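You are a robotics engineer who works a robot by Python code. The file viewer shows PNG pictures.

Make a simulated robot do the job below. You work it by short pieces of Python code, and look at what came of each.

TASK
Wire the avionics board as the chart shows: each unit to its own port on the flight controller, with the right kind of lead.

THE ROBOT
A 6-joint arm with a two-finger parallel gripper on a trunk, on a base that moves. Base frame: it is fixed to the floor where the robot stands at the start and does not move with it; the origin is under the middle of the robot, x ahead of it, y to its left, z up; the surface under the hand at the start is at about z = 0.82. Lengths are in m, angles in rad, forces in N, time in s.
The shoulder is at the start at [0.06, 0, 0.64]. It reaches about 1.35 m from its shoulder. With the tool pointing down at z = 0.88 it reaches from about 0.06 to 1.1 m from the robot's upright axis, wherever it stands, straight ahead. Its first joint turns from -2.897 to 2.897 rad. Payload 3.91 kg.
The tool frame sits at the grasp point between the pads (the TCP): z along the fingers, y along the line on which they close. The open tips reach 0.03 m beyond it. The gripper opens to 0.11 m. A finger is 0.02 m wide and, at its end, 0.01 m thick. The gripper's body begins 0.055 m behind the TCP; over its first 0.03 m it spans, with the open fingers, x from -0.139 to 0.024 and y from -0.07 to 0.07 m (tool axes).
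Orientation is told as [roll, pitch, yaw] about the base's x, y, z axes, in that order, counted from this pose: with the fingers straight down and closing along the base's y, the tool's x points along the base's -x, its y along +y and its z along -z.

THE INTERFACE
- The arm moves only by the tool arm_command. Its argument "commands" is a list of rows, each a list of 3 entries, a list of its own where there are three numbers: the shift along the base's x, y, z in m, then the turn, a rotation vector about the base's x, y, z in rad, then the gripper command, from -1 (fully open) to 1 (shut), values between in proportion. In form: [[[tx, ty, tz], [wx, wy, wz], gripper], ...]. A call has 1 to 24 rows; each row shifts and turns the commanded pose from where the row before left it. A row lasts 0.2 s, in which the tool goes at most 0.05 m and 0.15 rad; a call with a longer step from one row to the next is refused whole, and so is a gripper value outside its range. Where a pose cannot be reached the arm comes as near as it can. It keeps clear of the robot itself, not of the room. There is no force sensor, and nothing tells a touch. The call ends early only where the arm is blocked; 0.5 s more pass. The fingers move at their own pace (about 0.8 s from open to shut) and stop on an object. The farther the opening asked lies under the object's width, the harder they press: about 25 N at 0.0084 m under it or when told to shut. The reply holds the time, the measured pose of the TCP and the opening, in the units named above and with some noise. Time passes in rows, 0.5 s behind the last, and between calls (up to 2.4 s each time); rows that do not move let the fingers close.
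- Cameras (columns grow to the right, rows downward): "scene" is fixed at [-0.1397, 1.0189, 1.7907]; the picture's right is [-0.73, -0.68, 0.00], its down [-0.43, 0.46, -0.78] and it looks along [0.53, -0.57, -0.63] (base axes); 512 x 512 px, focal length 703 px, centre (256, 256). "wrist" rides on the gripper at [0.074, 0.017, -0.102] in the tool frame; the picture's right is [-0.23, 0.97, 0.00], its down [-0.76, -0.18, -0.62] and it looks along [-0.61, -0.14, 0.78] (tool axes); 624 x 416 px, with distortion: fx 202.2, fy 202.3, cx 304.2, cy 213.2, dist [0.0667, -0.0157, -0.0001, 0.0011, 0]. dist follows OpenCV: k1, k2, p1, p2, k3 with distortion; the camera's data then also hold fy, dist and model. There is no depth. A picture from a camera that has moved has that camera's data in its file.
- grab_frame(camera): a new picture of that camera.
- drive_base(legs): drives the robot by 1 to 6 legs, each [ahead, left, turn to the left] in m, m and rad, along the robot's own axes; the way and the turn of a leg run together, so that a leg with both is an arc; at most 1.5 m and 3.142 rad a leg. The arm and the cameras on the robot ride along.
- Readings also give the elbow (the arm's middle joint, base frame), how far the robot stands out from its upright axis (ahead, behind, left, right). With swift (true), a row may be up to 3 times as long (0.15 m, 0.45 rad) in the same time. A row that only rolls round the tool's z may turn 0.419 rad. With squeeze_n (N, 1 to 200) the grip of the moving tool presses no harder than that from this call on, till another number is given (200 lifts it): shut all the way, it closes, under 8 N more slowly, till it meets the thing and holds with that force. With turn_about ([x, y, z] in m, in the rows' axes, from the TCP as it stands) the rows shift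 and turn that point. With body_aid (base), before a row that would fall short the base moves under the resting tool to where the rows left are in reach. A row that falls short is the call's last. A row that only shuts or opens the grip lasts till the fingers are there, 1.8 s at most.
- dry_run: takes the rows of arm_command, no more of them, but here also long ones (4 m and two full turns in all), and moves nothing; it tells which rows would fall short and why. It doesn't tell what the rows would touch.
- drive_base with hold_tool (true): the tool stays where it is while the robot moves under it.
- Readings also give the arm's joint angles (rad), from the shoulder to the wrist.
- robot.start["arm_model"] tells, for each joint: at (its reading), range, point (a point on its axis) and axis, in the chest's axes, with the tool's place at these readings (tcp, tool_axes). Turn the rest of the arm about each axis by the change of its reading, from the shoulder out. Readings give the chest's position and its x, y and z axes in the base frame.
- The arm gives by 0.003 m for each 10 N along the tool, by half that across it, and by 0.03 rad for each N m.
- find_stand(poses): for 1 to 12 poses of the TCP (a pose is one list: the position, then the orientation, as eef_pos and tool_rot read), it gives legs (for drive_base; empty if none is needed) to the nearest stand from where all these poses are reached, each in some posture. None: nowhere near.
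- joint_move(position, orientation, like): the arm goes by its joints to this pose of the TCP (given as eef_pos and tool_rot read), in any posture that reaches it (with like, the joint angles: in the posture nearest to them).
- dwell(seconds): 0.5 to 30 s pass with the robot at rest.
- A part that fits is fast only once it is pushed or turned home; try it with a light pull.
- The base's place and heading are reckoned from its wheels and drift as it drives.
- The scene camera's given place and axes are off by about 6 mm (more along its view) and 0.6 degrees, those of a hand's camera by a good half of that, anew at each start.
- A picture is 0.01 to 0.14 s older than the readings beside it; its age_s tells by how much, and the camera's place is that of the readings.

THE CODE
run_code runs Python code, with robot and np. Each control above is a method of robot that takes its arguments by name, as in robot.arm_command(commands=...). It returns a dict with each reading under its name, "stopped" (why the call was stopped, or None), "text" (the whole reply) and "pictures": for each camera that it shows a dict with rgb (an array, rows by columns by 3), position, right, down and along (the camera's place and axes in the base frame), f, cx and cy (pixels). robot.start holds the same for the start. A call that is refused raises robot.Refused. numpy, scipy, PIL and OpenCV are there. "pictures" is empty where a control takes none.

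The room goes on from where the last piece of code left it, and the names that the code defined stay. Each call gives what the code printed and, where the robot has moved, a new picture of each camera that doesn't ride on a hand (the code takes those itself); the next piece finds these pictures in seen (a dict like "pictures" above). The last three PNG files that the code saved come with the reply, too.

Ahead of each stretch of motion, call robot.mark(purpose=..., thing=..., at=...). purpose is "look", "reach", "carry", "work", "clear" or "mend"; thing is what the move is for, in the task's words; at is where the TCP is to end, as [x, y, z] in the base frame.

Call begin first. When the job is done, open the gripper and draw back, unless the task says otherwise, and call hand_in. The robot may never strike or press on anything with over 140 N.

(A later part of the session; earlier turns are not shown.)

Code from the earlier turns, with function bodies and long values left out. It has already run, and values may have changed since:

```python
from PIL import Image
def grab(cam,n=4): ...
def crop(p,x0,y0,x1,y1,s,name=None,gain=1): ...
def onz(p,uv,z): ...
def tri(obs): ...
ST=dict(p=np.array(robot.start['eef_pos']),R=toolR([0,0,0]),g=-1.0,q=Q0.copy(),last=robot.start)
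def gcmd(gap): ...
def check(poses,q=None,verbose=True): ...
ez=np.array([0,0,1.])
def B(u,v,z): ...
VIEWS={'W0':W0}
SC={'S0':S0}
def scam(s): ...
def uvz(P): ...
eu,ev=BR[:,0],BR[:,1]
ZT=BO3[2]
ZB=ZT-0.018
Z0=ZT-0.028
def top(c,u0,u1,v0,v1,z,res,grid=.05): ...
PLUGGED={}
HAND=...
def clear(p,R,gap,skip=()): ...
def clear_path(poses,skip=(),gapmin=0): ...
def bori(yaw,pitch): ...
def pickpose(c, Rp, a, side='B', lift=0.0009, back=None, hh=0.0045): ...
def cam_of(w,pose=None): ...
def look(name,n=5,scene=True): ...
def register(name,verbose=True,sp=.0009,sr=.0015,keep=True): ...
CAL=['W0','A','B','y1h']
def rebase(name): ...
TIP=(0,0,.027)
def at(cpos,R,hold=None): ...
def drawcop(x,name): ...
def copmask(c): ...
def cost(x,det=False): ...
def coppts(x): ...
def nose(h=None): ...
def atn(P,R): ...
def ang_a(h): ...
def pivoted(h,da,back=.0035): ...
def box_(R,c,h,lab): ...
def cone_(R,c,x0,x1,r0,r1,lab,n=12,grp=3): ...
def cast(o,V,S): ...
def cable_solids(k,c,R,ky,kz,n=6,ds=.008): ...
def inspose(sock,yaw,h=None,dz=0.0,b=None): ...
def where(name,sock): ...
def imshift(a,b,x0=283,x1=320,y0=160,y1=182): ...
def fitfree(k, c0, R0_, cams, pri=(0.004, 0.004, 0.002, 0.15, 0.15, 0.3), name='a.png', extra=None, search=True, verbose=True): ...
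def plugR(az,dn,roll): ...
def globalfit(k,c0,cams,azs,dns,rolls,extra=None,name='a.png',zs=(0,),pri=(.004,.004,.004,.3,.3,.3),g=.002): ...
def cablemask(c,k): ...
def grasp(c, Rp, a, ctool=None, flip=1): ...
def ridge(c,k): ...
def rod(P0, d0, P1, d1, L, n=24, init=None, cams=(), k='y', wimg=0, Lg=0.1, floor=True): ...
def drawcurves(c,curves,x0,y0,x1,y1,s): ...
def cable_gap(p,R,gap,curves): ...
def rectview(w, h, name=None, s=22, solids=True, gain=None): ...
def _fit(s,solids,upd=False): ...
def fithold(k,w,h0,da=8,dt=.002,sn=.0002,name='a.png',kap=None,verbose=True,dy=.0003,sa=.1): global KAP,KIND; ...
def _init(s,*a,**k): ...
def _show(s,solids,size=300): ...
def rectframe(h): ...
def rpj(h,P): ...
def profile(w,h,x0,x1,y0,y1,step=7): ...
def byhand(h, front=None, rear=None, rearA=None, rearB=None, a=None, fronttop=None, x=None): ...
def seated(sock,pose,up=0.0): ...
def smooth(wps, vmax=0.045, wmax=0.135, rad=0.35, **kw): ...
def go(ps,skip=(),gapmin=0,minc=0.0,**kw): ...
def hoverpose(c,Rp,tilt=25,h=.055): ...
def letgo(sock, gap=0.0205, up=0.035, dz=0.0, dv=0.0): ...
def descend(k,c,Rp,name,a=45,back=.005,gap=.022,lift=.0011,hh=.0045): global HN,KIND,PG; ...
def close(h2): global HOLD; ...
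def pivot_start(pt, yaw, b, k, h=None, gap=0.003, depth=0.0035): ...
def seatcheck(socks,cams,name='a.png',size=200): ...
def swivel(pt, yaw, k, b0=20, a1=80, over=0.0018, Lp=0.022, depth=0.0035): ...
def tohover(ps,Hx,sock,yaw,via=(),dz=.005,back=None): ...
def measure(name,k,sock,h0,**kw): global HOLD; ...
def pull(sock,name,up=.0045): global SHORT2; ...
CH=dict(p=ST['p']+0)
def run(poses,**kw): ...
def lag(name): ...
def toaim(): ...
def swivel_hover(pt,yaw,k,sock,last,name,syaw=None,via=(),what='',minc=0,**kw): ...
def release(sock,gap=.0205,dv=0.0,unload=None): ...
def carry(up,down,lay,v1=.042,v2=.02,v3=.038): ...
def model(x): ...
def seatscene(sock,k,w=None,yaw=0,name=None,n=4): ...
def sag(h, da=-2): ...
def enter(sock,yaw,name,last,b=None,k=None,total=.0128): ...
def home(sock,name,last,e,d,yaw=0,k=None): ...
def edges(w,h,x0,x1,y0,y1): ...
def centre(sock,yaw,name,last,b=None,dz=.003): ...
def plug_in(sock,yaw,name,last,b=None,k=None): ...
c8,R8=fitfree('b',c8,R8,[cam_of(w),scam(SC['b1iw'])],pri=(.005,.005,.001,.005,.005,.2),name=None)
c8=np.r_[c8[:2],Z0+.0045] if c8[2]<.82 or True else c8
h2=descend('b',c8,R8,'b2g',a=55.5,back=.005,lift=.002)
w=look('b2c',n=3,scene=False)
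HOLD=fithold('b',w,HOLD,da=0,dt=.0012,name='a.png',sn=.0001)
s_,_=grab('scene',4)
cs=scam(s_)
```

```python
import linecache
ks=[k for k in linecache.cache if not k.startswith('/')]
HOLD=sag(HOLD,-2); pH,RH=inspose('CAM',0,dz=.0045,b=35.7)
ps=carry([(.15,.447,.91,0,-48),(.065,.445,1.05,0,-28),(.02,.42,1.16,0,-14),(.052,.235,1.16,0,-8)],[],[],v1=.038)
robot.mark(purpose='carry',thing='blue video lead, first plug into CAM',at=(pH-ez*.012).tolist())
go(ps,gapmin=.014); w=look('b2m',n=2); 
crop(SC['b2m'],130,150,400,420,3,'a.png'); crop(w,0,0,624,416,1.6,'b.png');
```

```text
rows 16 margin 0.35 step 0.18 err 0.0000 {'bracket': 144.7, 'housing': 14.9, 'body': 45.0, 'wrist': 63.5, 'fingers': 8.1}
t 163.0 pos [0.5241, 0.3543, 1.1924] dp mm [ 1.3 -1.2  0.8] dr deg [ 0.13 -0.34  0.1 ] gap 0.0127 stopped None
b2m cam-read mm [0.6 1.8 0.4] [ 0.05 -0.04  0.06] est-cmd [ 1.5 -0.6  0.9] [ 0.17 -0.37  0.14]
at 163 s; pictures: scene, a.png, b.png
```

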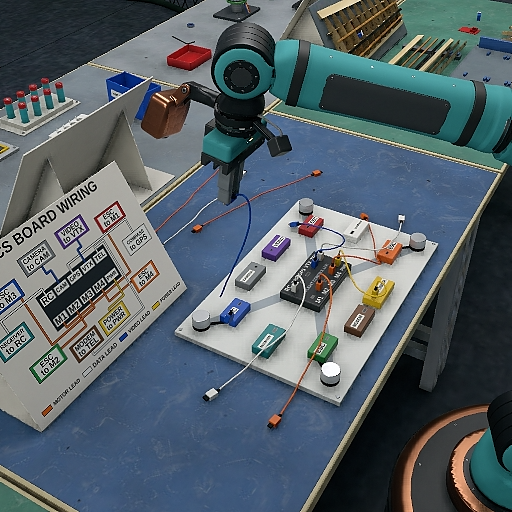

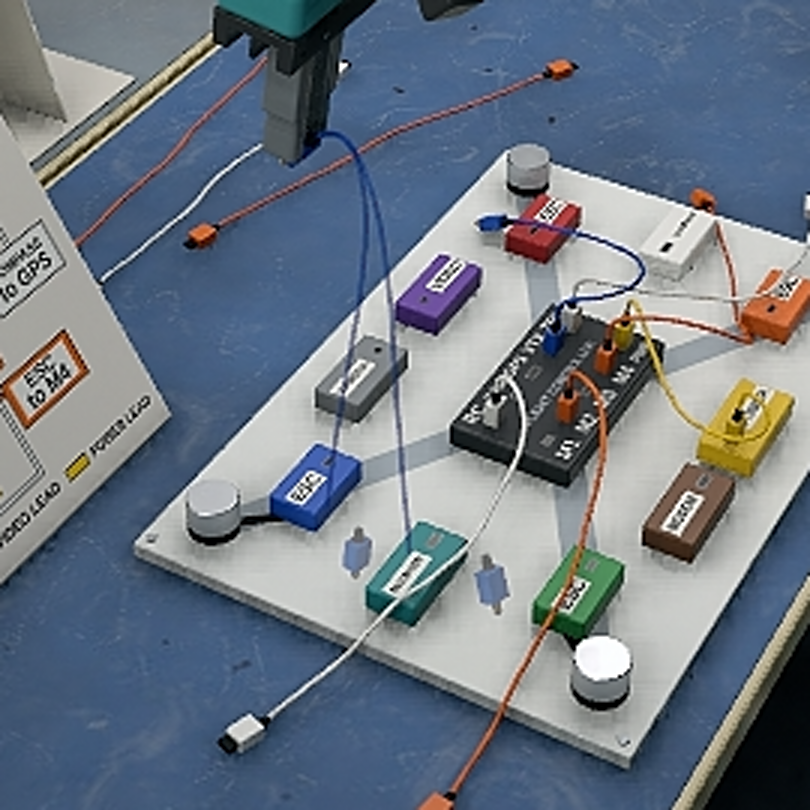

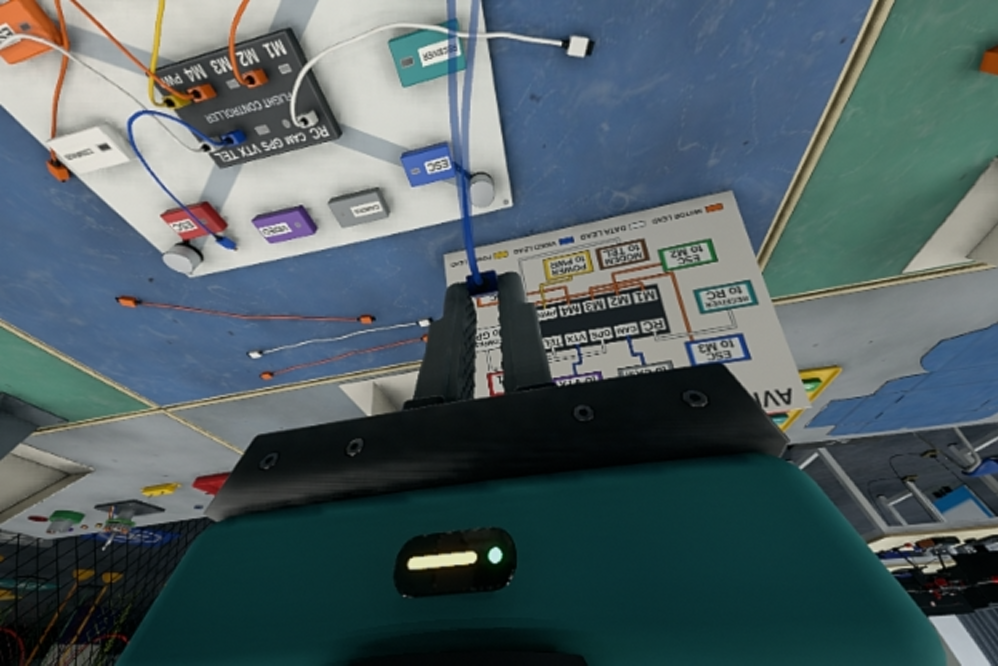

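```python
ims=[]
for i in range(3):
    s_=robot.grab_frame(camera='scene'); ims.append(crop(s_['pictures']['scene'],190,170,330,380,3)); print(s_['clock'] if 'clock' in s_ else '')
Image.fromarray(np.hstack(ims)).save('a.png')
w_=robot.grab_frame(camera='wrist'); crop(w_['pictures']['wrist'],200,0,420,220,3,'b.png');
```

```text
at 167 s; pictures: a.png, b.png
```

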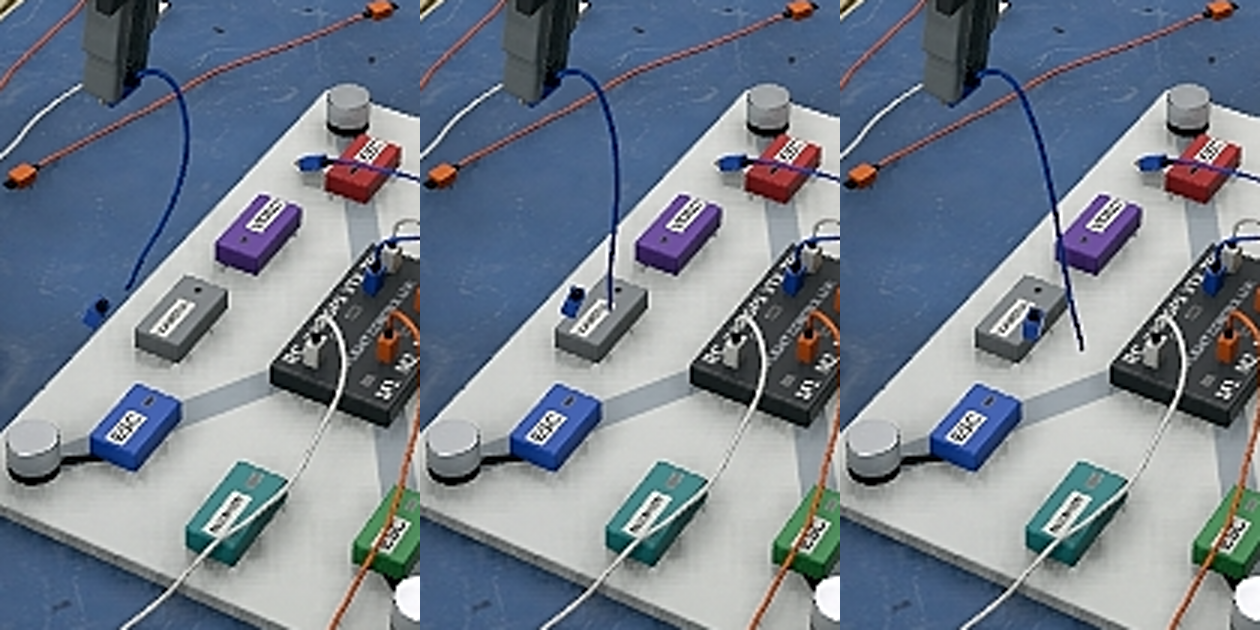

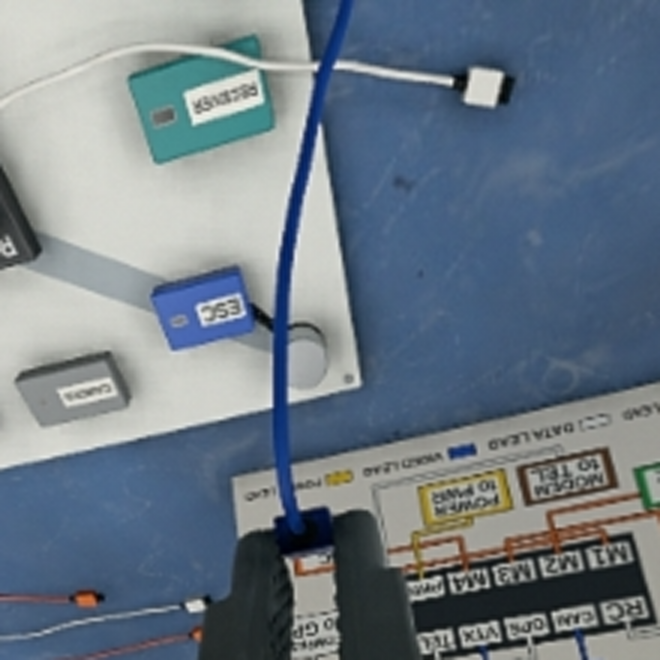

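```python
def burst(n,cam='scene'):
    out=[]
    for i in range(n):
        r=robot.grab_frame(camera=cam); out.append((r.get('clock'),r['pictures'][cam]))
    return out,r
fr,r=burst(24); print(r['text'][:300]); print([f[0] for f in fr])
st=np.stack([f[1]['rgb'].astype(float) for f in fr]); med=np.median(st,0); d=np.abs(st-med).sum(3); i=d.argmax(0); mx=np.take_along_axis(st,i[None,...,None],0)[0]
crop(mx,170,170,350,400,3.5,'a.png');
```

```text
taken
[None, None, None, None, None, None, None, None, None, None, None, None, None, None, None, None, None, None, None, None, None, None, None, None]
at 171 s; pictures: a.png
```

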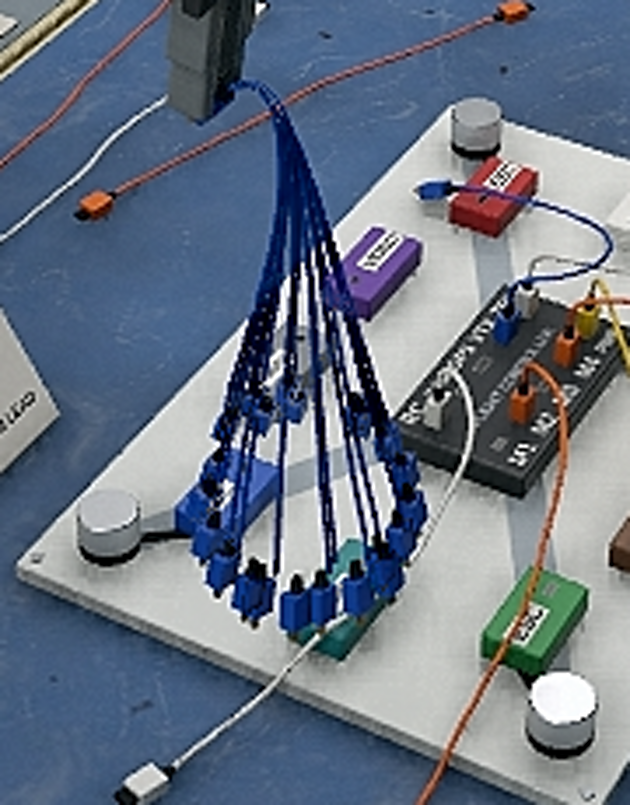

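```python
def swingpic(n=20,box=(170,170,350,400),name='a.png',s=3.5):
    fr,r=burst(n); st=np.stack([f[1]['rgb'].astype(float) for f in fr]); med=np.median(st,0); d=np.abs(st-med).sum(3); i=d.argmax(0); mx=np.take_along_axis(st,i[None,...,None],0)[0]
    crop(mx,*box,s,name); return fr
fr=swingpic(20); print(fr[0][1].keys())
```

```text
dict_keys(['position', 'right', 'down', 'along', 'f', 'cx', 'cy', 'age_s', 'rgb'])
at 176 s; pictures: a.png
```

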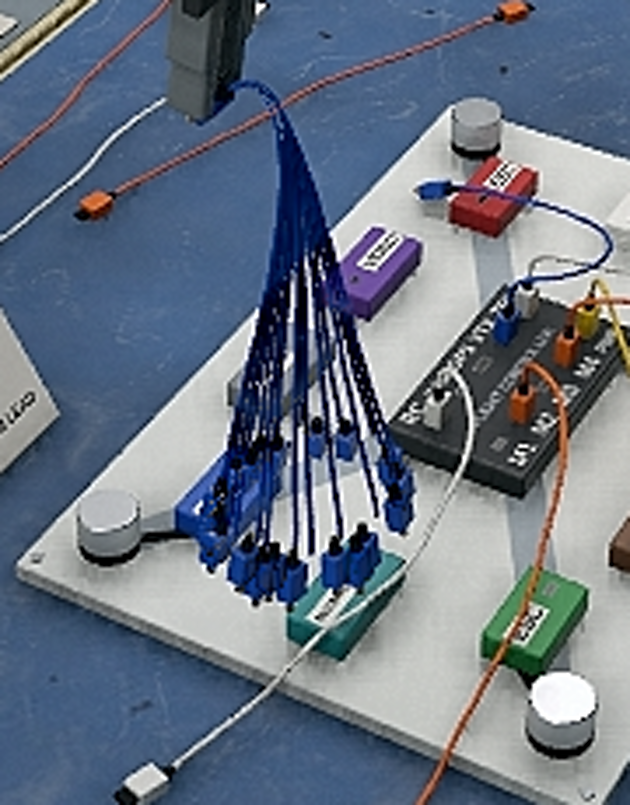

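```python
fr,_=burst(150); fr=swingpic(16)
st=np.stack([f[1]['rgb'].astype(float) for f in fr]); 
for z in (.89,.90,.91): print(z,uvz(onz(scam({'rgb':st[0]}),np.array([[257.1,314.3]]),z)[0]) if True else '')
print(uvz(ST['p']+ST['R']@HOLD[0]))
```

```text
0.89 [0.0274 0.1945 0.89  ]
0.9 [0.0221 0.2037 0.9   ]
0.91 [0.0168 0.2129 0.91  ]
[0.0519 0.2349 1.16  ]
at 191 s; pictures: a.png
```

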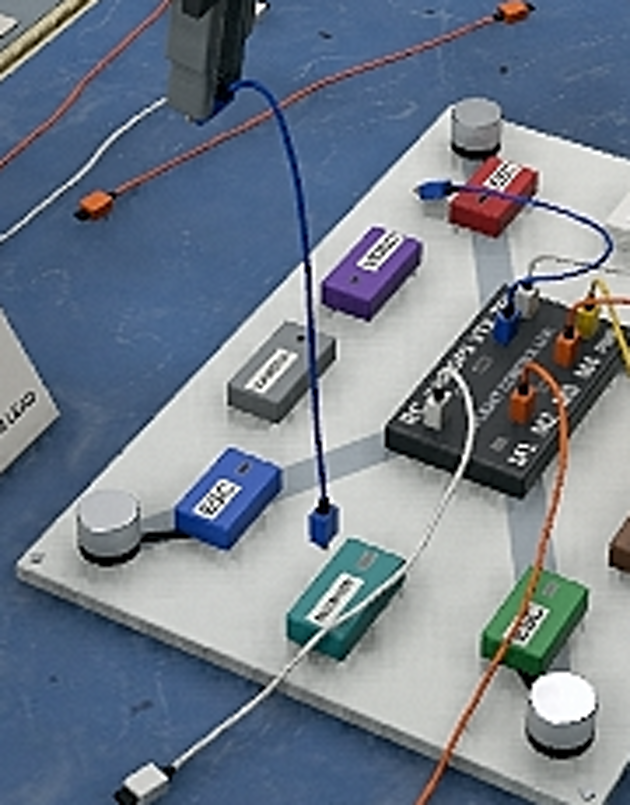

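```python
for z in (.90,.91,.92,.93,.94): print(z,uvz(onz(scam({'rgb':st[0]}),np.array([[262.3,320.0]]),z)[0]))
w_=robot.grab_frame(camera='wrist'); crop(w_['pictures']['wrist'],200,0,420,220,3,'b.png');
```

```text
0.9 [0.0064 0.212  0.9   ]
0.91 [0.0013 0.2211 0.91  ]
0.92 [-0.0039  0.2301  0.92  ]
0.93 [-0.009   0.2392  0.93  ]
0.94 [-0.0142  0.2483  0.94  ]
at 191 s; pictures: b.png
```

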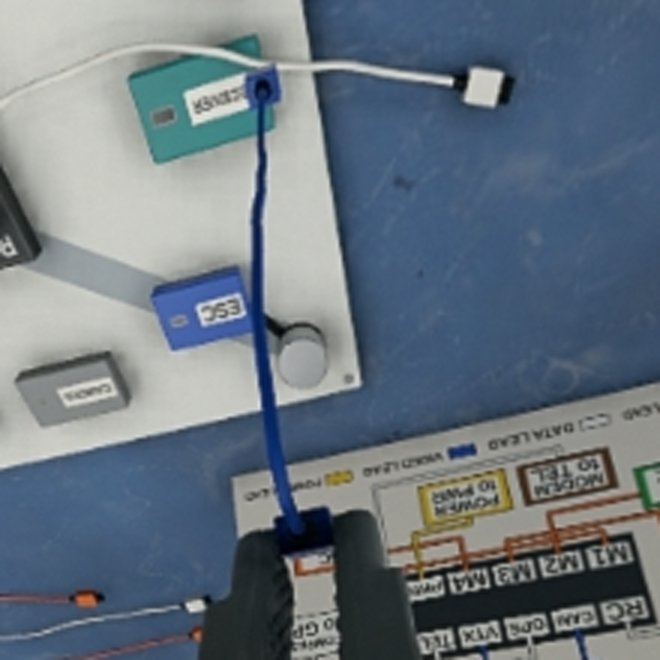

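```python
toaim(); R8_=bori(0,-8); p0=ST['p'].copy(); p1=at(B(.104,.232,1.098),R8_)
ps=[(p0+(p1-p0)*f,R8_,1.0) for f in (.2,.4,.6,.8,1)]
pH,RH=inspose('CAM',0,dz=.0045,b=35.7); pH=pH-eu*.0005+ev*.0005
def W(l): return [(at(B(*a[:3]),bori(*a[3:5])),bori(*a[3:5]),None) if len(a)==5 else (a[0],a[1],None) for a in l]
ps+=smooth(W([(.102,.222,1.075,0,-6),(.082,.135,1.015,0,12),(pH+ez*.048+ev*.004+eu*.003,RH),(pH,RH)]),p0=p1,R_0=R8_,g0=1.0,about=TIP,vmax=.032)
go(ps,gapmin=.014); w=measure('b2s','b','CAM',HOLD,da=2,dt=.0008,sn=.0001); lag('b2s'); crop(w,100,0,624,280,2,'c.png');
```

```text
rows 17 margin 0.13 step 0.05 err 0.0000 {'bracket': 28.7, 'housing': 171.0, 'body': 91.9, 'wrist': 121.3, 'fingers': 13.4}
t 194.5 pos [0.5574, 0.1524, 0.8924] dp mm [ 0.9 -0.1 -0.7] dr deg [ 0.06 -0.28  0.26] gap 0.0127 stopped None
b2s cam-read mm [-0.8  0.3  0.7] [ 0.07 -0.    0.05] est-cmd [ 0.6 -0.  -0.5] [ 0.11 -0.29  0.3 ]
reg b2s shift uvz mm [-0.08 -1.08  0.9 ] [-0.   -0.03  0.06] sd [0.06 0.06 0.08] n 13 med 0.11 {}
hold: start t -0.4 a 0 shift [ 0.01  0.46 -0.06] a 53.4 rms 4.7 sd 0.15 0.9 c [ 4.57  0.16 31.36] nose [-4.96  0.16 44.21]
nose - socket mm [ 0.13 -0.63  4.8 ] axis lean u,v deg [1.2 0.1] yaw 0.4
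true pose - aim (u,v,z) mm [ 0.5 -1.2  0.4]
at 196 s; pictures: scene, a.png, c.png
```

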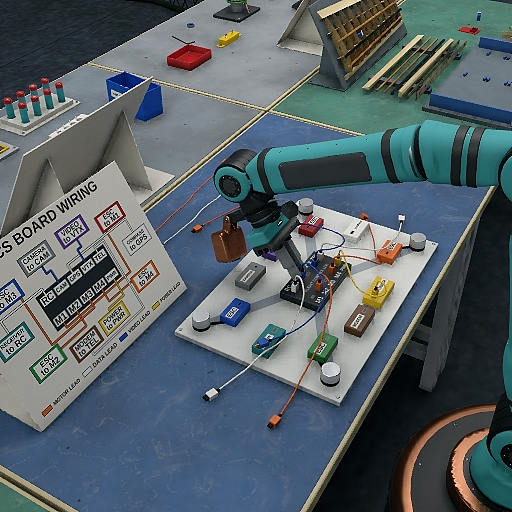

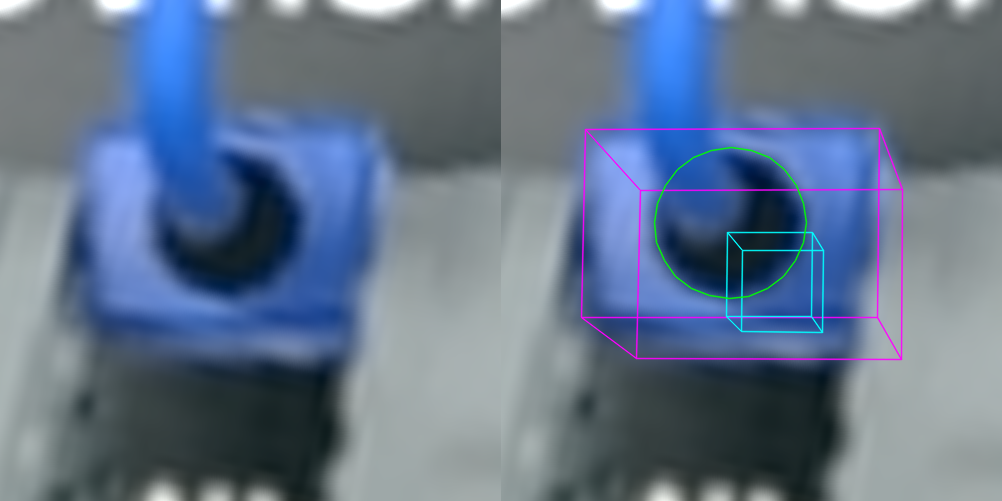

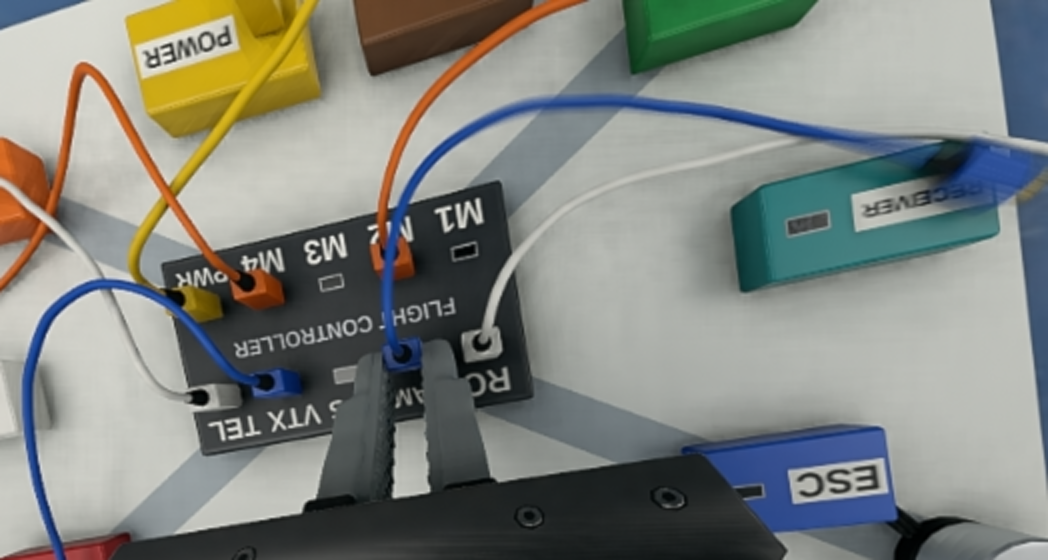

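```python
CAL.append('b2s'); HOLD=(HOLD[0]-[0,.0001,0],HOLD[1]); ok=plug_in('CAM',0,'b2i','b2s',b=36.0); print(ok)
crop(VIEWS['b2iu'],100,0,624,280,2,'c.png'); crop(SC['b2iu'],190,270,350,440,5,'b.png');
```

```text
t 196.9 pos [0.5575, 0.152, 0.8843] dp mm [ 0.2 -0.1  1.6] dr deg [-0.07  0.55 -0.06] gap 0.0127 stopped None
b2it cam-read mm [ 0.4  1.4 -0. ] [ 0.05 -0.11 -0.06] est-cmd [0.3 0.4 1.6] [-0.04  0.47 -0.1 ]
reg b2it shift uvz mm [ 0.43 -0.34  0.59] [ 0.02 -0.01  0.01] sd [0.07 0.06 0.08] n 12 med 0.07 {'M3': 0.4}
nose - socket mm [ 0.4   0.07 -3.46] axis lean u,v deg [0.1 0.1] yaw -0.1
plug shift in the fingers px [-0.03 -0.07  0.99]
t 197.8 pos [0.5578, 0.1528, 0.8821] dp mm [0.5 0.7 6.4] dr deg [ 0.03  1.16 -0.23] gap 0.0127 stopped None
b2iu cam-read mm [-0.4  1.4  0.1] [ 0.07 -0.14  0.01] est-cmd [0.3 1.2 6.4] [ 0.08  1.06 -0.22]
reg b2iu shift uvz mm [ 0.6  -1.3   0.31] [-0.02 -0.01  0.06] sd [0.06 0.05 0.08] n 12 med 0.07 {'M3': 0.4}
nose - socket mm [ 0.4   0.05 -5.67] axis lean u,v deg [-0.4  0.3] yaw -0.2
true pose - aim (u,v,z) mm [ 1.6 -1.4  7.2]
pressing mm 6.7 plug shift px [ 0.02 -0.1   0.99]
CAM scene: above seat 4.5 mm [56. 56. 56. 56. 55. 55. 54. 54.]
True
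at 198 s; pictures: scene, c.png, b.png
```

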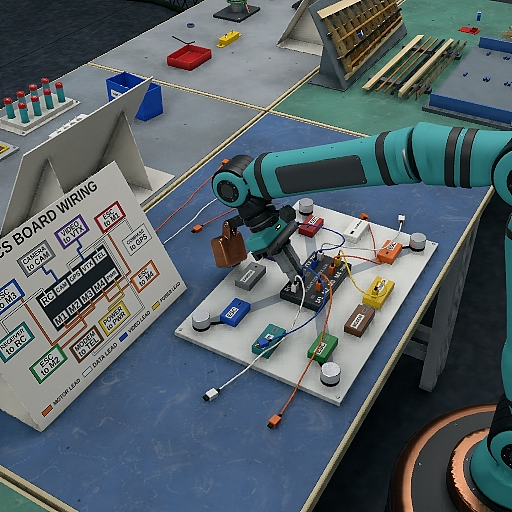

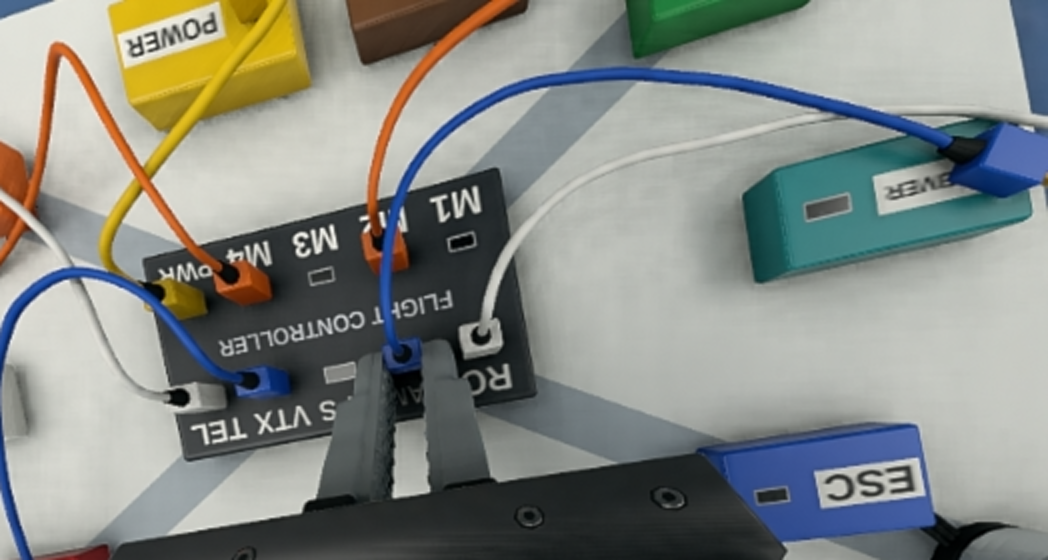

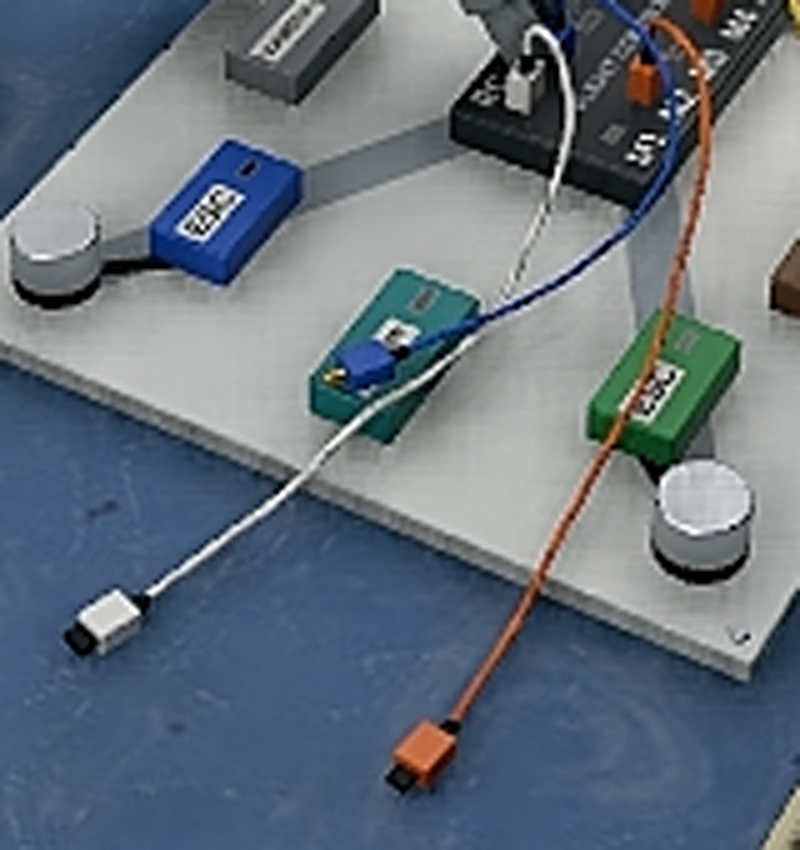

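```python
PLUGGED['CAM']='b'
w=VIEWS['b2iu']; cw=cam_of(w); cs=scam(SC['b2iu'])
print({k:(Q.min(0),Q.max(0)) for k,Q in HAND.items()})
P=onz(cs,np.array([[190+368/5,270+362/5]]),ZT+.0045)[0]; print(uvz(P))
c9,R9=globalfit('b',P,[cw,cs],np.arange(40,100,10),[0],[0,30,-30,90],name='a.png',pri=(.004,.004,.002,.4,.2,.3))
```

```text
{'bracket': (array([-0.141, -0.022, -0.12 ]), array([-0.096,  0.051, -0.046])), 'housing': (array([ 0.0663,  0.0039, -0.127 ]), array([ 0.1011,  0.0331, -0.0969])), 'body': (array([-0.024, -0.07 , -0.105]), array([ 0.024,  0.07 , -0.055])), 'wrist': (array([-0.05 , -0.055, -0.255]), array([ 0.05 ,  0.055, -0.12 ]))}
[-0.0015  0.2207  0.8543]
free b uv [ -0.5 222.4] above board 22.6 table 34.6 az 56.8 nose down 1.7 roll -2.4 rms 6.8 sd [0.05 0.1  0.09] [0.4 0.3 0.3]
at 198 s; pictures: a.png
```

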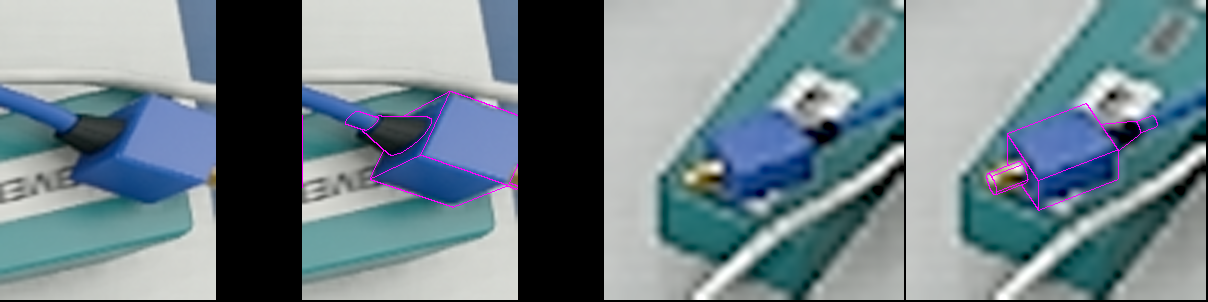

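```python
def trace(ca,Pa,cb,Pb,n=8):
    Pa=np.array(Pa,float);Pb=np.array(Pb,float); t=np.linspace(0,len(Pb)-1,300); Q=np.c_[np.interp(t,range(len(Pb)),Pb[:,0]),np.interp(t,range(len(Pb)),Pb[:,1])]
    out=[]
    for a in Pa:
        best=min(((np.abs(np.concatenate(tri([(ca,a),(cb,q)])[1])).sum(),i) for i,q in enumerate(Q[::3])))
        X,_=tri([(ca,a),(cb,Q[best[1]*3])]); out.append(np.r_[uvz(X)[:2],X[2]-ZT,best[0]/1e3])
    return np.array(out)*1e3
Wp=lambda l:np.array(l)/2+[100,0]; Sp=lambda l:np.array(l)/5+[190,270]
print(trace(cw,Wp([(410,180),(460,120),(540,85),(630,75),(720,82),(820,105),(900,128)]),cs,Sp([(600,0),(650,40),(672,110),(665,180),(630,225),(560,280),(480,320),(410,348)])).round(0))
print(trace(cw,Wp([(380,160),(410,90),(460,35),(510,0)]),cs,Sp([(655,20),(690,40),(707,110),(700,190),(675,290),(650,370),(610,440)])).round(0))
c9=np.r_[c9[:2],ZT+.0045]; R9=plugR(56.8,0,0)
for a in (55.5,51,48):
    pg,Rg=pickpose(c9,R9,a,lift=.002,back=.005); h=(Rg.T@(c9-pg),Rg.T@R9); P=pg+HAND['housing']@Rg.T; q=uvz(P)
    print(a,clear(pg,Rg,.022),'housing',q.min(0)-[0,0,ZT],q.max(0)-[0,0,ZT],check([(pg,Rg,0)],verbose=False)[1:])
    h=sag(h,-2); p,R=inspose('camera',0,h=h,dz=-.008); q=uvz(p+HAND['bracket']@R.T); lo=q[q[:,2]<Z0+.03]; print('   ins',clear(p,R,.014),check([(p,R,0)],verbose=False)[1:],lo.min(0) if len(lo) else '',lo.max(0) if len(lo) else '')
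```

```text
[[-24.  43.  42.   0.]
 [-26.  58.  58.   0.]
 [-57.  91.  15.   0.]
 [-54. 120.  11.   0.]
 [-45. 147.   8.   0.]
 [-30. 176.   6.   1.]
 [-18. 197.   5.   0.]]
[[-31.  36.  43.   0.]
 [-50.  48.  39.   0.]
 [-63.  65.  36.   0.]
 [-69.  80.  34.   0.]]
55.5 {'bracket': 138.6, 'housing': 8.3, 'body': 38.2, 'wrist': 74.1, 'fingers': 2.0} housing [-0.1221  0.0784  0.0073] [-0.0894  0.112   0.0353] (np.float64(0.19591417302928527), np.float64(1.7295497355194192), np.float64(1.3638233157674506e-08))
   ins {'bracket': 20.1, 'housing': 159.4, 'body': 91.5, 'wrist': 130.1, 'fingers': 1.8} (np.float64(0.15524992637702106), np.float64(0.2249177006707399), np.float64(8.853547009076705e-09)) [0.2751 0.011  0.8399] [0.2969 0.084  0.8498]
51 {'bracket': 139.2, 'housing': 21.6, 'body': 44.2, 'wrist': 85.3, 'fingers': 2.0} housing [-0.1214  0.0807  0.0202] [-0.0879  0.1131  0.0472] (np.float64(0.22720528088070902), np.float64(1.5774214769696577), np.float64(1.5798464039164354e-08))
   ins {'bracket': 6.9, 'housing': 175.1, 'body': 85.3, 'wrist': 119.2, 'fingers': 0.6} (np.float64(0.08767157773770018), np.float64(0.2422786281560192), np.float64(1.9747890235661064e-08)) [0.2579 0.011  0.8267] [0.3028 0.084  0.8498]
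48 {'bracket': 138.9, 'housing': 30.3, 'body': 48.1, 'wrist': 92.5, 'fingers': 2.0} housing [-0.1206  0.0827  0.028 ] [-0.0866  0.1142  0.0558] (np.float64(0.24829672189498853), np.float64(1.4771784425105745), np.float64(7.786220926285924e-09))
   ins {'bracket': -1.8, 'housing': 172.7, 'body': 81.0, 'wrist': 111.7, 'fingers': -0.1} (np.float64(0.04352717445141763), np.float64(0.2524519300866186), np.float64(2.8630492958018996e-08)) [0.2568 0.011  0.8181] [0.3074 0.084  0.8498]
at 198 s; pictures: none, as the robot has not moved
```

```python
T=trace(cw,Wp([(700,140),(780,121),(860,112),(920,109),(970,111),(1010,116),(1040,121)]),cs,Sp([(560,160),(535,235),(505,300),(470,340),(440,370),(400,395),(360,420),(300,475)])); print(T.round(1))
for t in T:
    X=B(t[0]/1e3,t[1]/1e3,ZT+t[2]/1e3); print((R9.T@(X-c9)*1e3).round(1))
im=top(cs,-.06,.06,.15,.33,ZT+.002,.0002,.02); Image.fromarray(im).save('a.png')
crop(w,500,20,624,130,7,'b.png');
```

```text
[[-27.  136.8  12.3   0.5]
 [-29.7 165.4   4.1   0.4]
 [-27.1 189.8   1.5   0.2]
 [-23.8 208.1  -0.4   0.5]
 [-19.3 221.3  -0.2   0.5]
 [-15.  232.5  -0.6   0.5]
 [-11.6 241.1  -1.1   0.3]]
[-86.2 -24.6   7.8]
[-63.8  -6.7  -0.4]
[-41.9   4.5  -3. ]
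[-24.8  11.8  -4.9]
[-11.3  15.2  -4.7]
[ 0.4 17.8 -5.1]
[ 9.5 19.6 -5.6]
at 198 s; pictures: a.png, b.png
```

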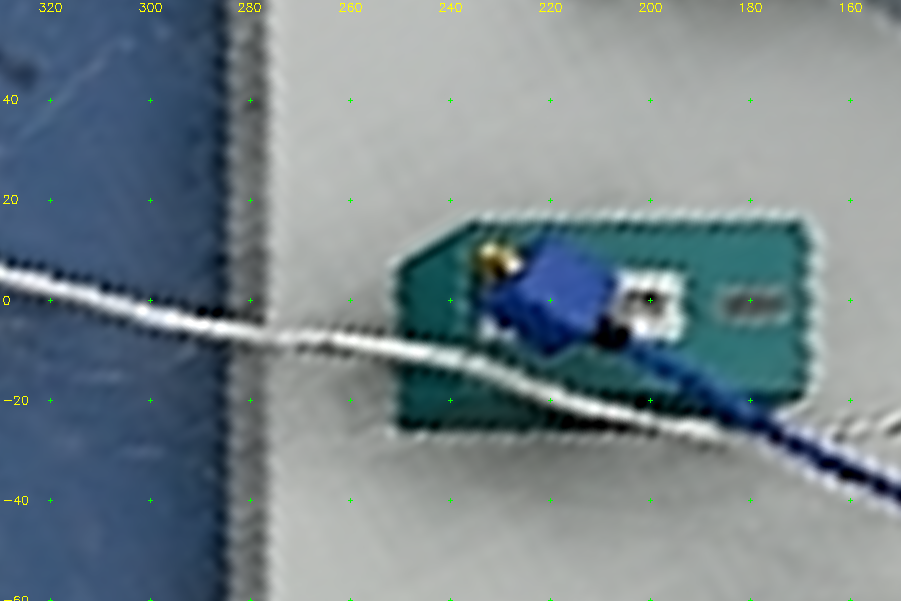

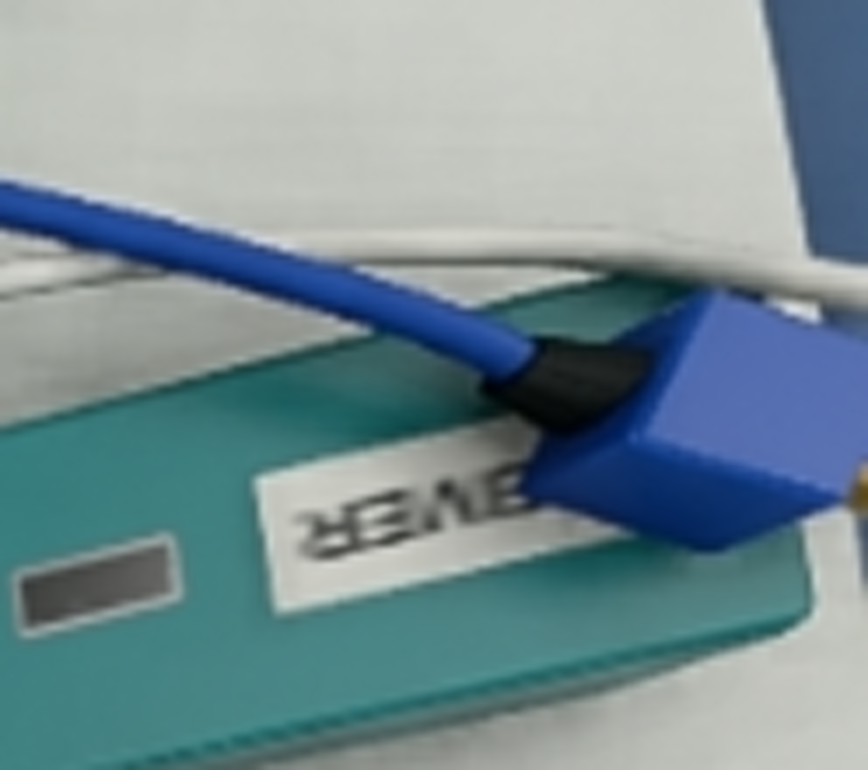

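```python
ph,Rh=hoverpose(c9,R9,tilt=36,h=.042)
p0,R_0=release('CAM',gap=.0198,unload=.006,dv=0.0)
robot.mark(purpose='reach',thing='blue video lead, second plug for the camera',at=(c9+ez*.025).tolist())
go(smooth([(p0+ez*.04+eu*.035,bori(3,25),None),(B(.04,.14,.955),bori(28,-5),gcmd(.022)),(ph,Rh,gcmd(.022))],about=TIP,wmax=.145),skip=('CAM',))
w=look('b3h'); register('b3h'); lag('b3h')
c9,R9=fitfree('b',c9,R9,[cam_of(w),cs],pri=(.005,.005,.001,.005,.005,.2),name='a.png')
crop(w,100,0,624,280,2,'c.png');
```

```text
t 199.1 pos [0.556, 0.1535, 0.8931] dp mm [-0.6  0.4 -1.2] dr deg [ 0.09  0.24 -0.07] gap 0.0201 stopped None
rows 13 margin 0.22 step 0.18 err 0.0000 {'bracket': 37.5, 'housing': 116.5, 'body': 97.5, 'wrist': 128.5, 'fingers': 18.8}
t 202.2 pos [0.4695, 0.3191, 0.9229] dp mm [0.1 0.2 0.8] dr deg [-0.23  0.09  0.07] gap 0.0211 stopped None
b3h cam-read mm [-0.3 -0.3 -0.3] [-0.03  0.1  -0.11] est-cmd [0.  0.1 0.6] [-0.25  0.16 -0.01]
reg b3h shift uvz mm [ 0.   -2.06  0.01] [-0.01 -0.04  0.01] sd [0.2  0.23 0.28] n 3 med 0.04 {'LbESC': 0.1, 'bESC': 0.0, 'receiver': 0.0}
true pose - aim (u,v,z) mm [ 0.  -2.   0.7]
free b uv [ -0.5 222.5] above board 22.5 table 34.5 az 56.5 nose down 0.1 roll 0.0 rms 7.7 sd [0.11 0.12 0.12] [0.3 0.3 0.4]
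at 202 s; pictures: scene, a.png, c.png
```

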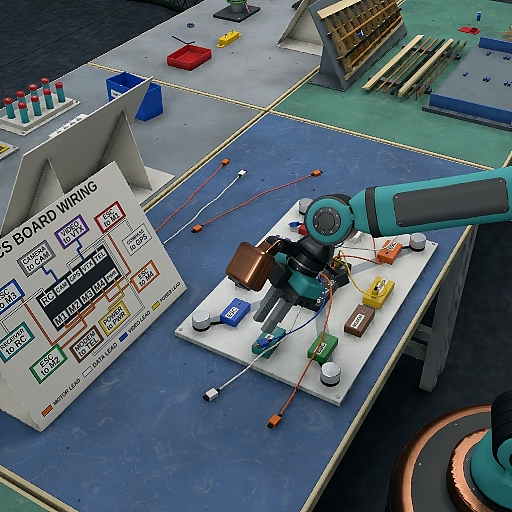

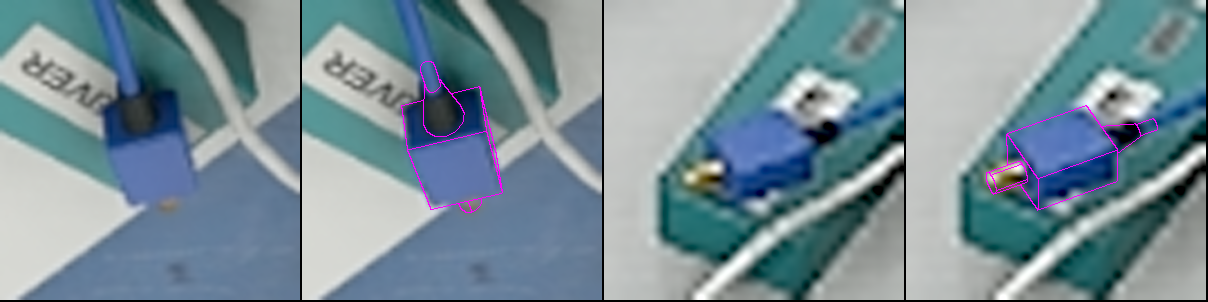

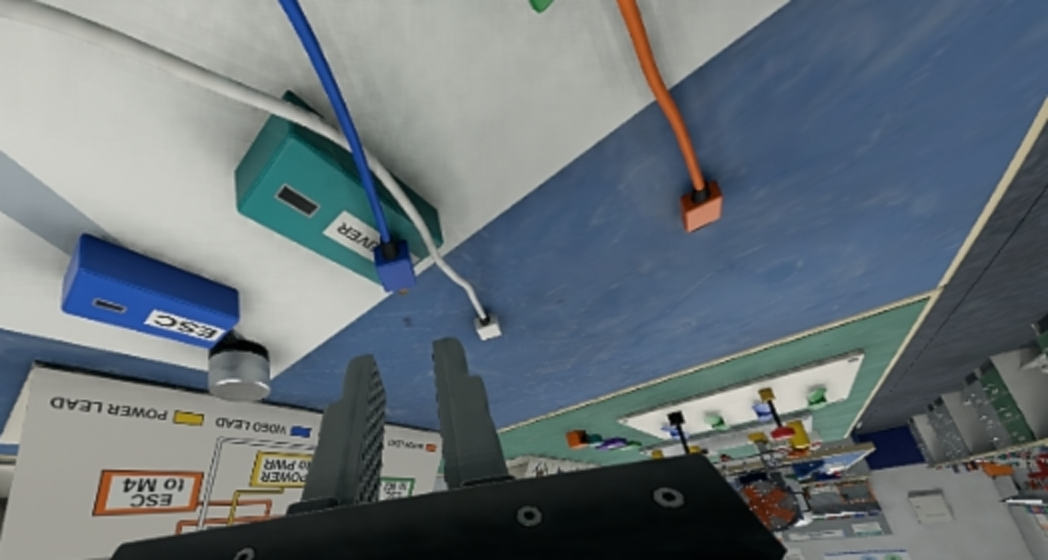

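```python
c9=np.r_[c9[:2],ZT+.0045]
rebase('b3h'); ST['p']=ST['p']*.75+CH['p']*.25; h2=descend('b',c9,R9,'b3g',a=54,back=.0045,lift=.002,gap=.021); lag('b3g')
crop(VIEWS['b3g'],150,0,500,260,2.5,'c.png');
```

```text
rows 4 margin 0.21 step 0.23 err 0.0000 {'bracket': 138.5, 'housing': 12.8, 'body': 40.2, 'wrist': 77.8, 'fingers': 2.0}
t 203.3 pos [0.465, 0.31, 0.8775] dp mm [-0.9 -0.3  0.3] dr deg [-0.01  0.04  0.03] gap 0.0213 stopped None
b3g cam-read mm [ 0.5  1.  -0.4] [ 0.08 -0.   -0.18] est-cmd [-0.7  0.   0.2] [ 0.04  0.04 -0.1 ]
plug off its planned place (along, across, up) mm [ 0.23 -1.85 -0.24]
true pose - aim (u,v,z) mm [-0.6 -1.3  0.7]
at 203 s; pictures: scene, a.png, c.png
```

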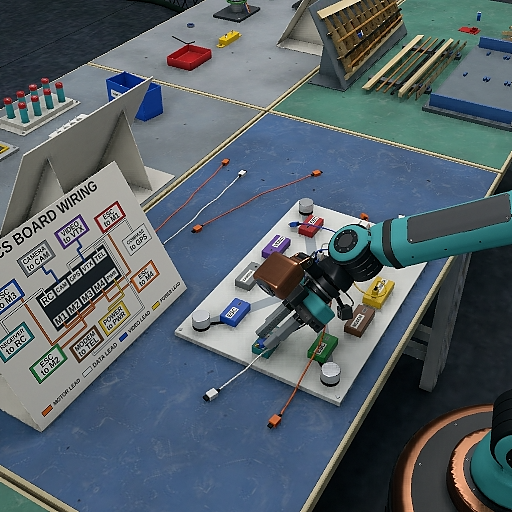

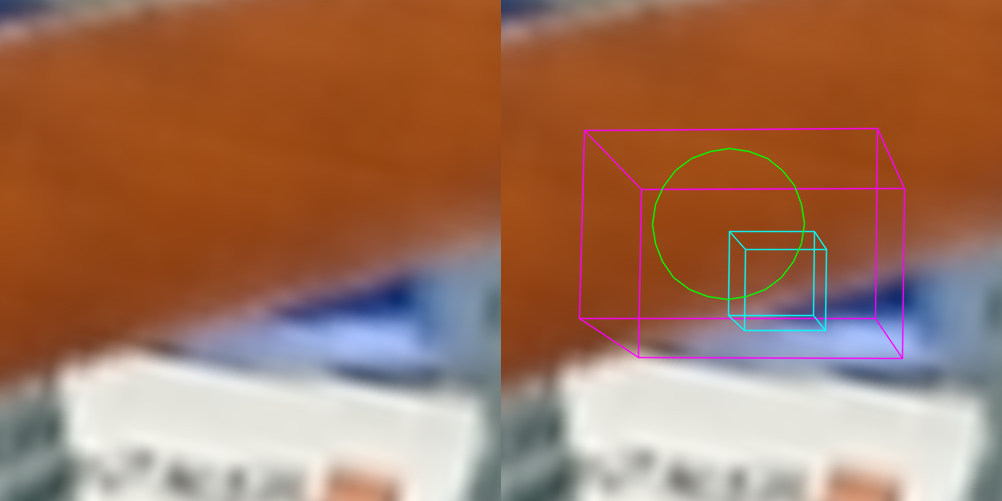

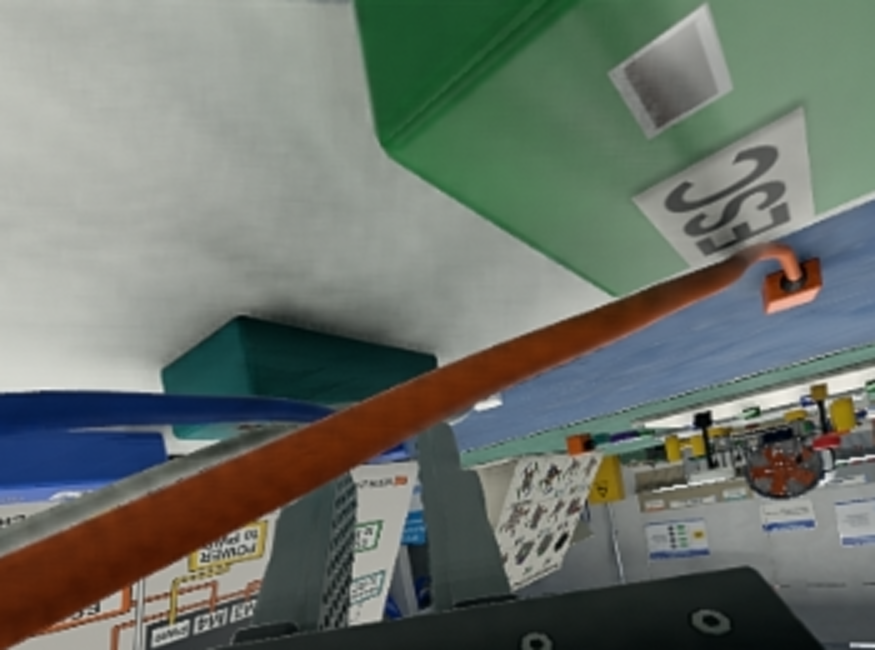

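```python
h2=(HN[0]+HN[1]@[0,0,-.0002],HN[1]); close(h2); w=look('b3c',n=2,scene=False); print(w['gap']); toaim(); rectview(w,HOLD,'a.png')
HOLD=sag(HOLD,-.8); b=90-ang_a(HOLD); print(b)
pH,RH=inspose('camera',0,dz=.0045,b=b-.3)
ps=carry([(.002,.224,.90,55,-46),(.045,.20,.96,35,-15),(.115,.085,.94,6,22),(pH+ez*.022,RH),(pH,RH)],[],[],v1=.035)
print(len(ps),check(ps),clear_path(ps,gapmin=.014))
for p,R,g in ps: print((uvz(p+R@HOLD[0])*1e3).round(0),end=' ')
```

```text
t 203.9 pos [0.465, 0.3097, 0.8774] dp mm [-0.9 -0.6  0.2] dr deg [ 0.38 -0.04 -0.05] gap 0.013 stopped None
b3c cam-read mm [-0.2  2.9  0.8] [-0.09  0.09  0.07] est-cmd [-1.   0.4  0.5] [ 0.32  0.02 -0.  ]
0.013
36.73840438314354
rows 16 limit margin 0.11 maxstep 0.31 err 0.0000 min|q5| 0.67 q [-0.28  0.29  1.61  0.04  1.87  0.06]
16 (array([-0.2783,  0.2932,  1.612 ,  0.0379,  1.8714,  0.0602]), np.float64(0.10735076535706045), np.float64(0.30866594653005164), np.float64(5.946327751046415e-06)) {'bracket': 27.6, 'housing': 20.3, 'body': 46.3, 'wrist': 85.0, 'fingers': 6.9}
[  0. 224. 870.] [  4. 223. 899.] [ 13. 218. 914.] [ 22. 213. 926.] [ 31. 208. 939.] [ 40. 201. 949.] [ 50. 190. 955.] [ 61. 173. 954.] [ 72. 154. 951.] [ 83. 135. 948.] [ 95. 117. 945.] [106.  98. 941.] [115.  77. 931.] [121.  54. 911.] [125.  33. 888.] [125.  33. 870.]
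at 204 s; pictures: scene, a.png
```

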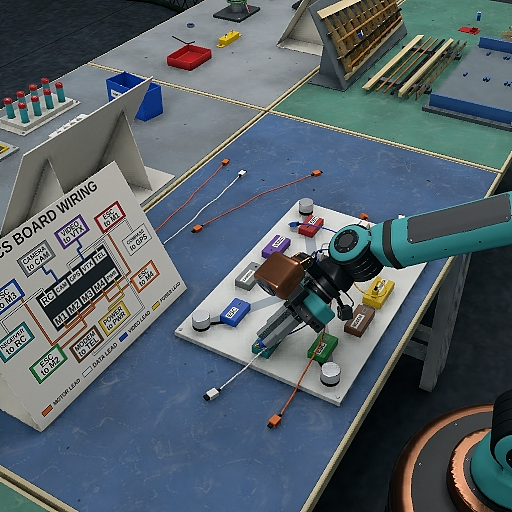

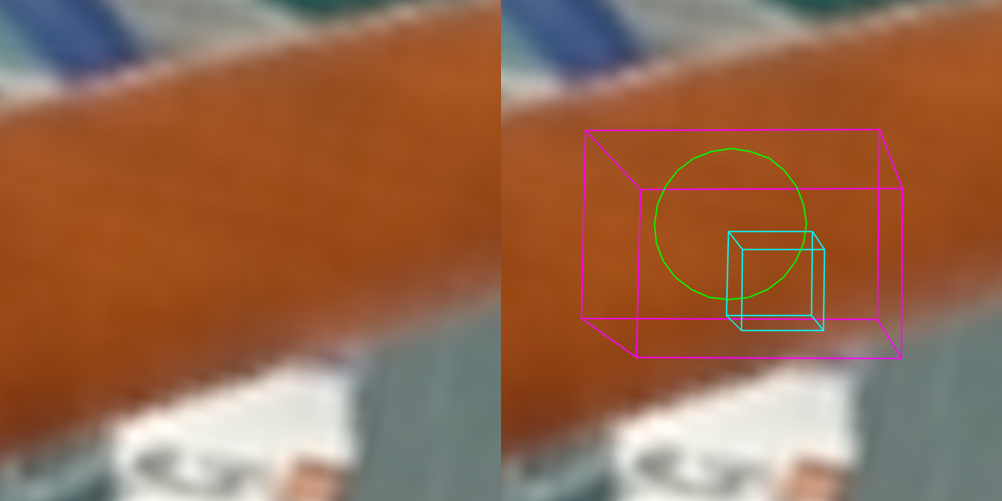

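```python
robot.mark(purpose='carry',thing='blue video lead, second plug into the camera',at=(pH-ez*.012).tolist())
go(ps,gapmin=.014); w=measure('b3s','b','camera',HOLD,da=4,dt=.0016,sn=.0001); lag('b3s'); crop(w,100,0,624,280,2,'c.png');
```

```text
rows 16 margin 0.11 step 0.31 err 0.0000 {'bracket': 27.6, 'housing': 20.3, 'body': 46.3, 'wrist': 85.0, 'fingers': 6.9}
t 207.7 pos [0.66, 0.1788, 0.8937] dp mm [-0.  -0.1  0.4] dr deg [-0.16  0.08 -0.15] gap 0.0129 stopped None
b3s cam-read mm [ 0.6  0.6 -0.1] [-0.07 -0.12 -0.06] est-cmd [0.2 0.1 0.3] [-0.21  0.   -0.19]
reg b3s shift uvz mm [ 0.2  -0.91 -0.16] [0.04 0.08 0.06] sd [0.08 0.08 0.11] n 14 med 0.14 {'GPS': 0.5}
hold: start t -0.0 a 0 shift [0.01 0.28 0.11] a 53.1 rms 5.0 sd 0.17 1.0 c [ 4.84 -0.02 32.19] nose [-4.77 -0.02 44.98]
nose - socket mm [ 0.36 -0.96  4.68] axis lean u,v deg [ 0.4 -0.1] yaw -0.1
true pose - aim (u,v,z) mm [ 0.4 -0.9  0.2]
at 208 s; pictures: scene, a.png, c.png
```

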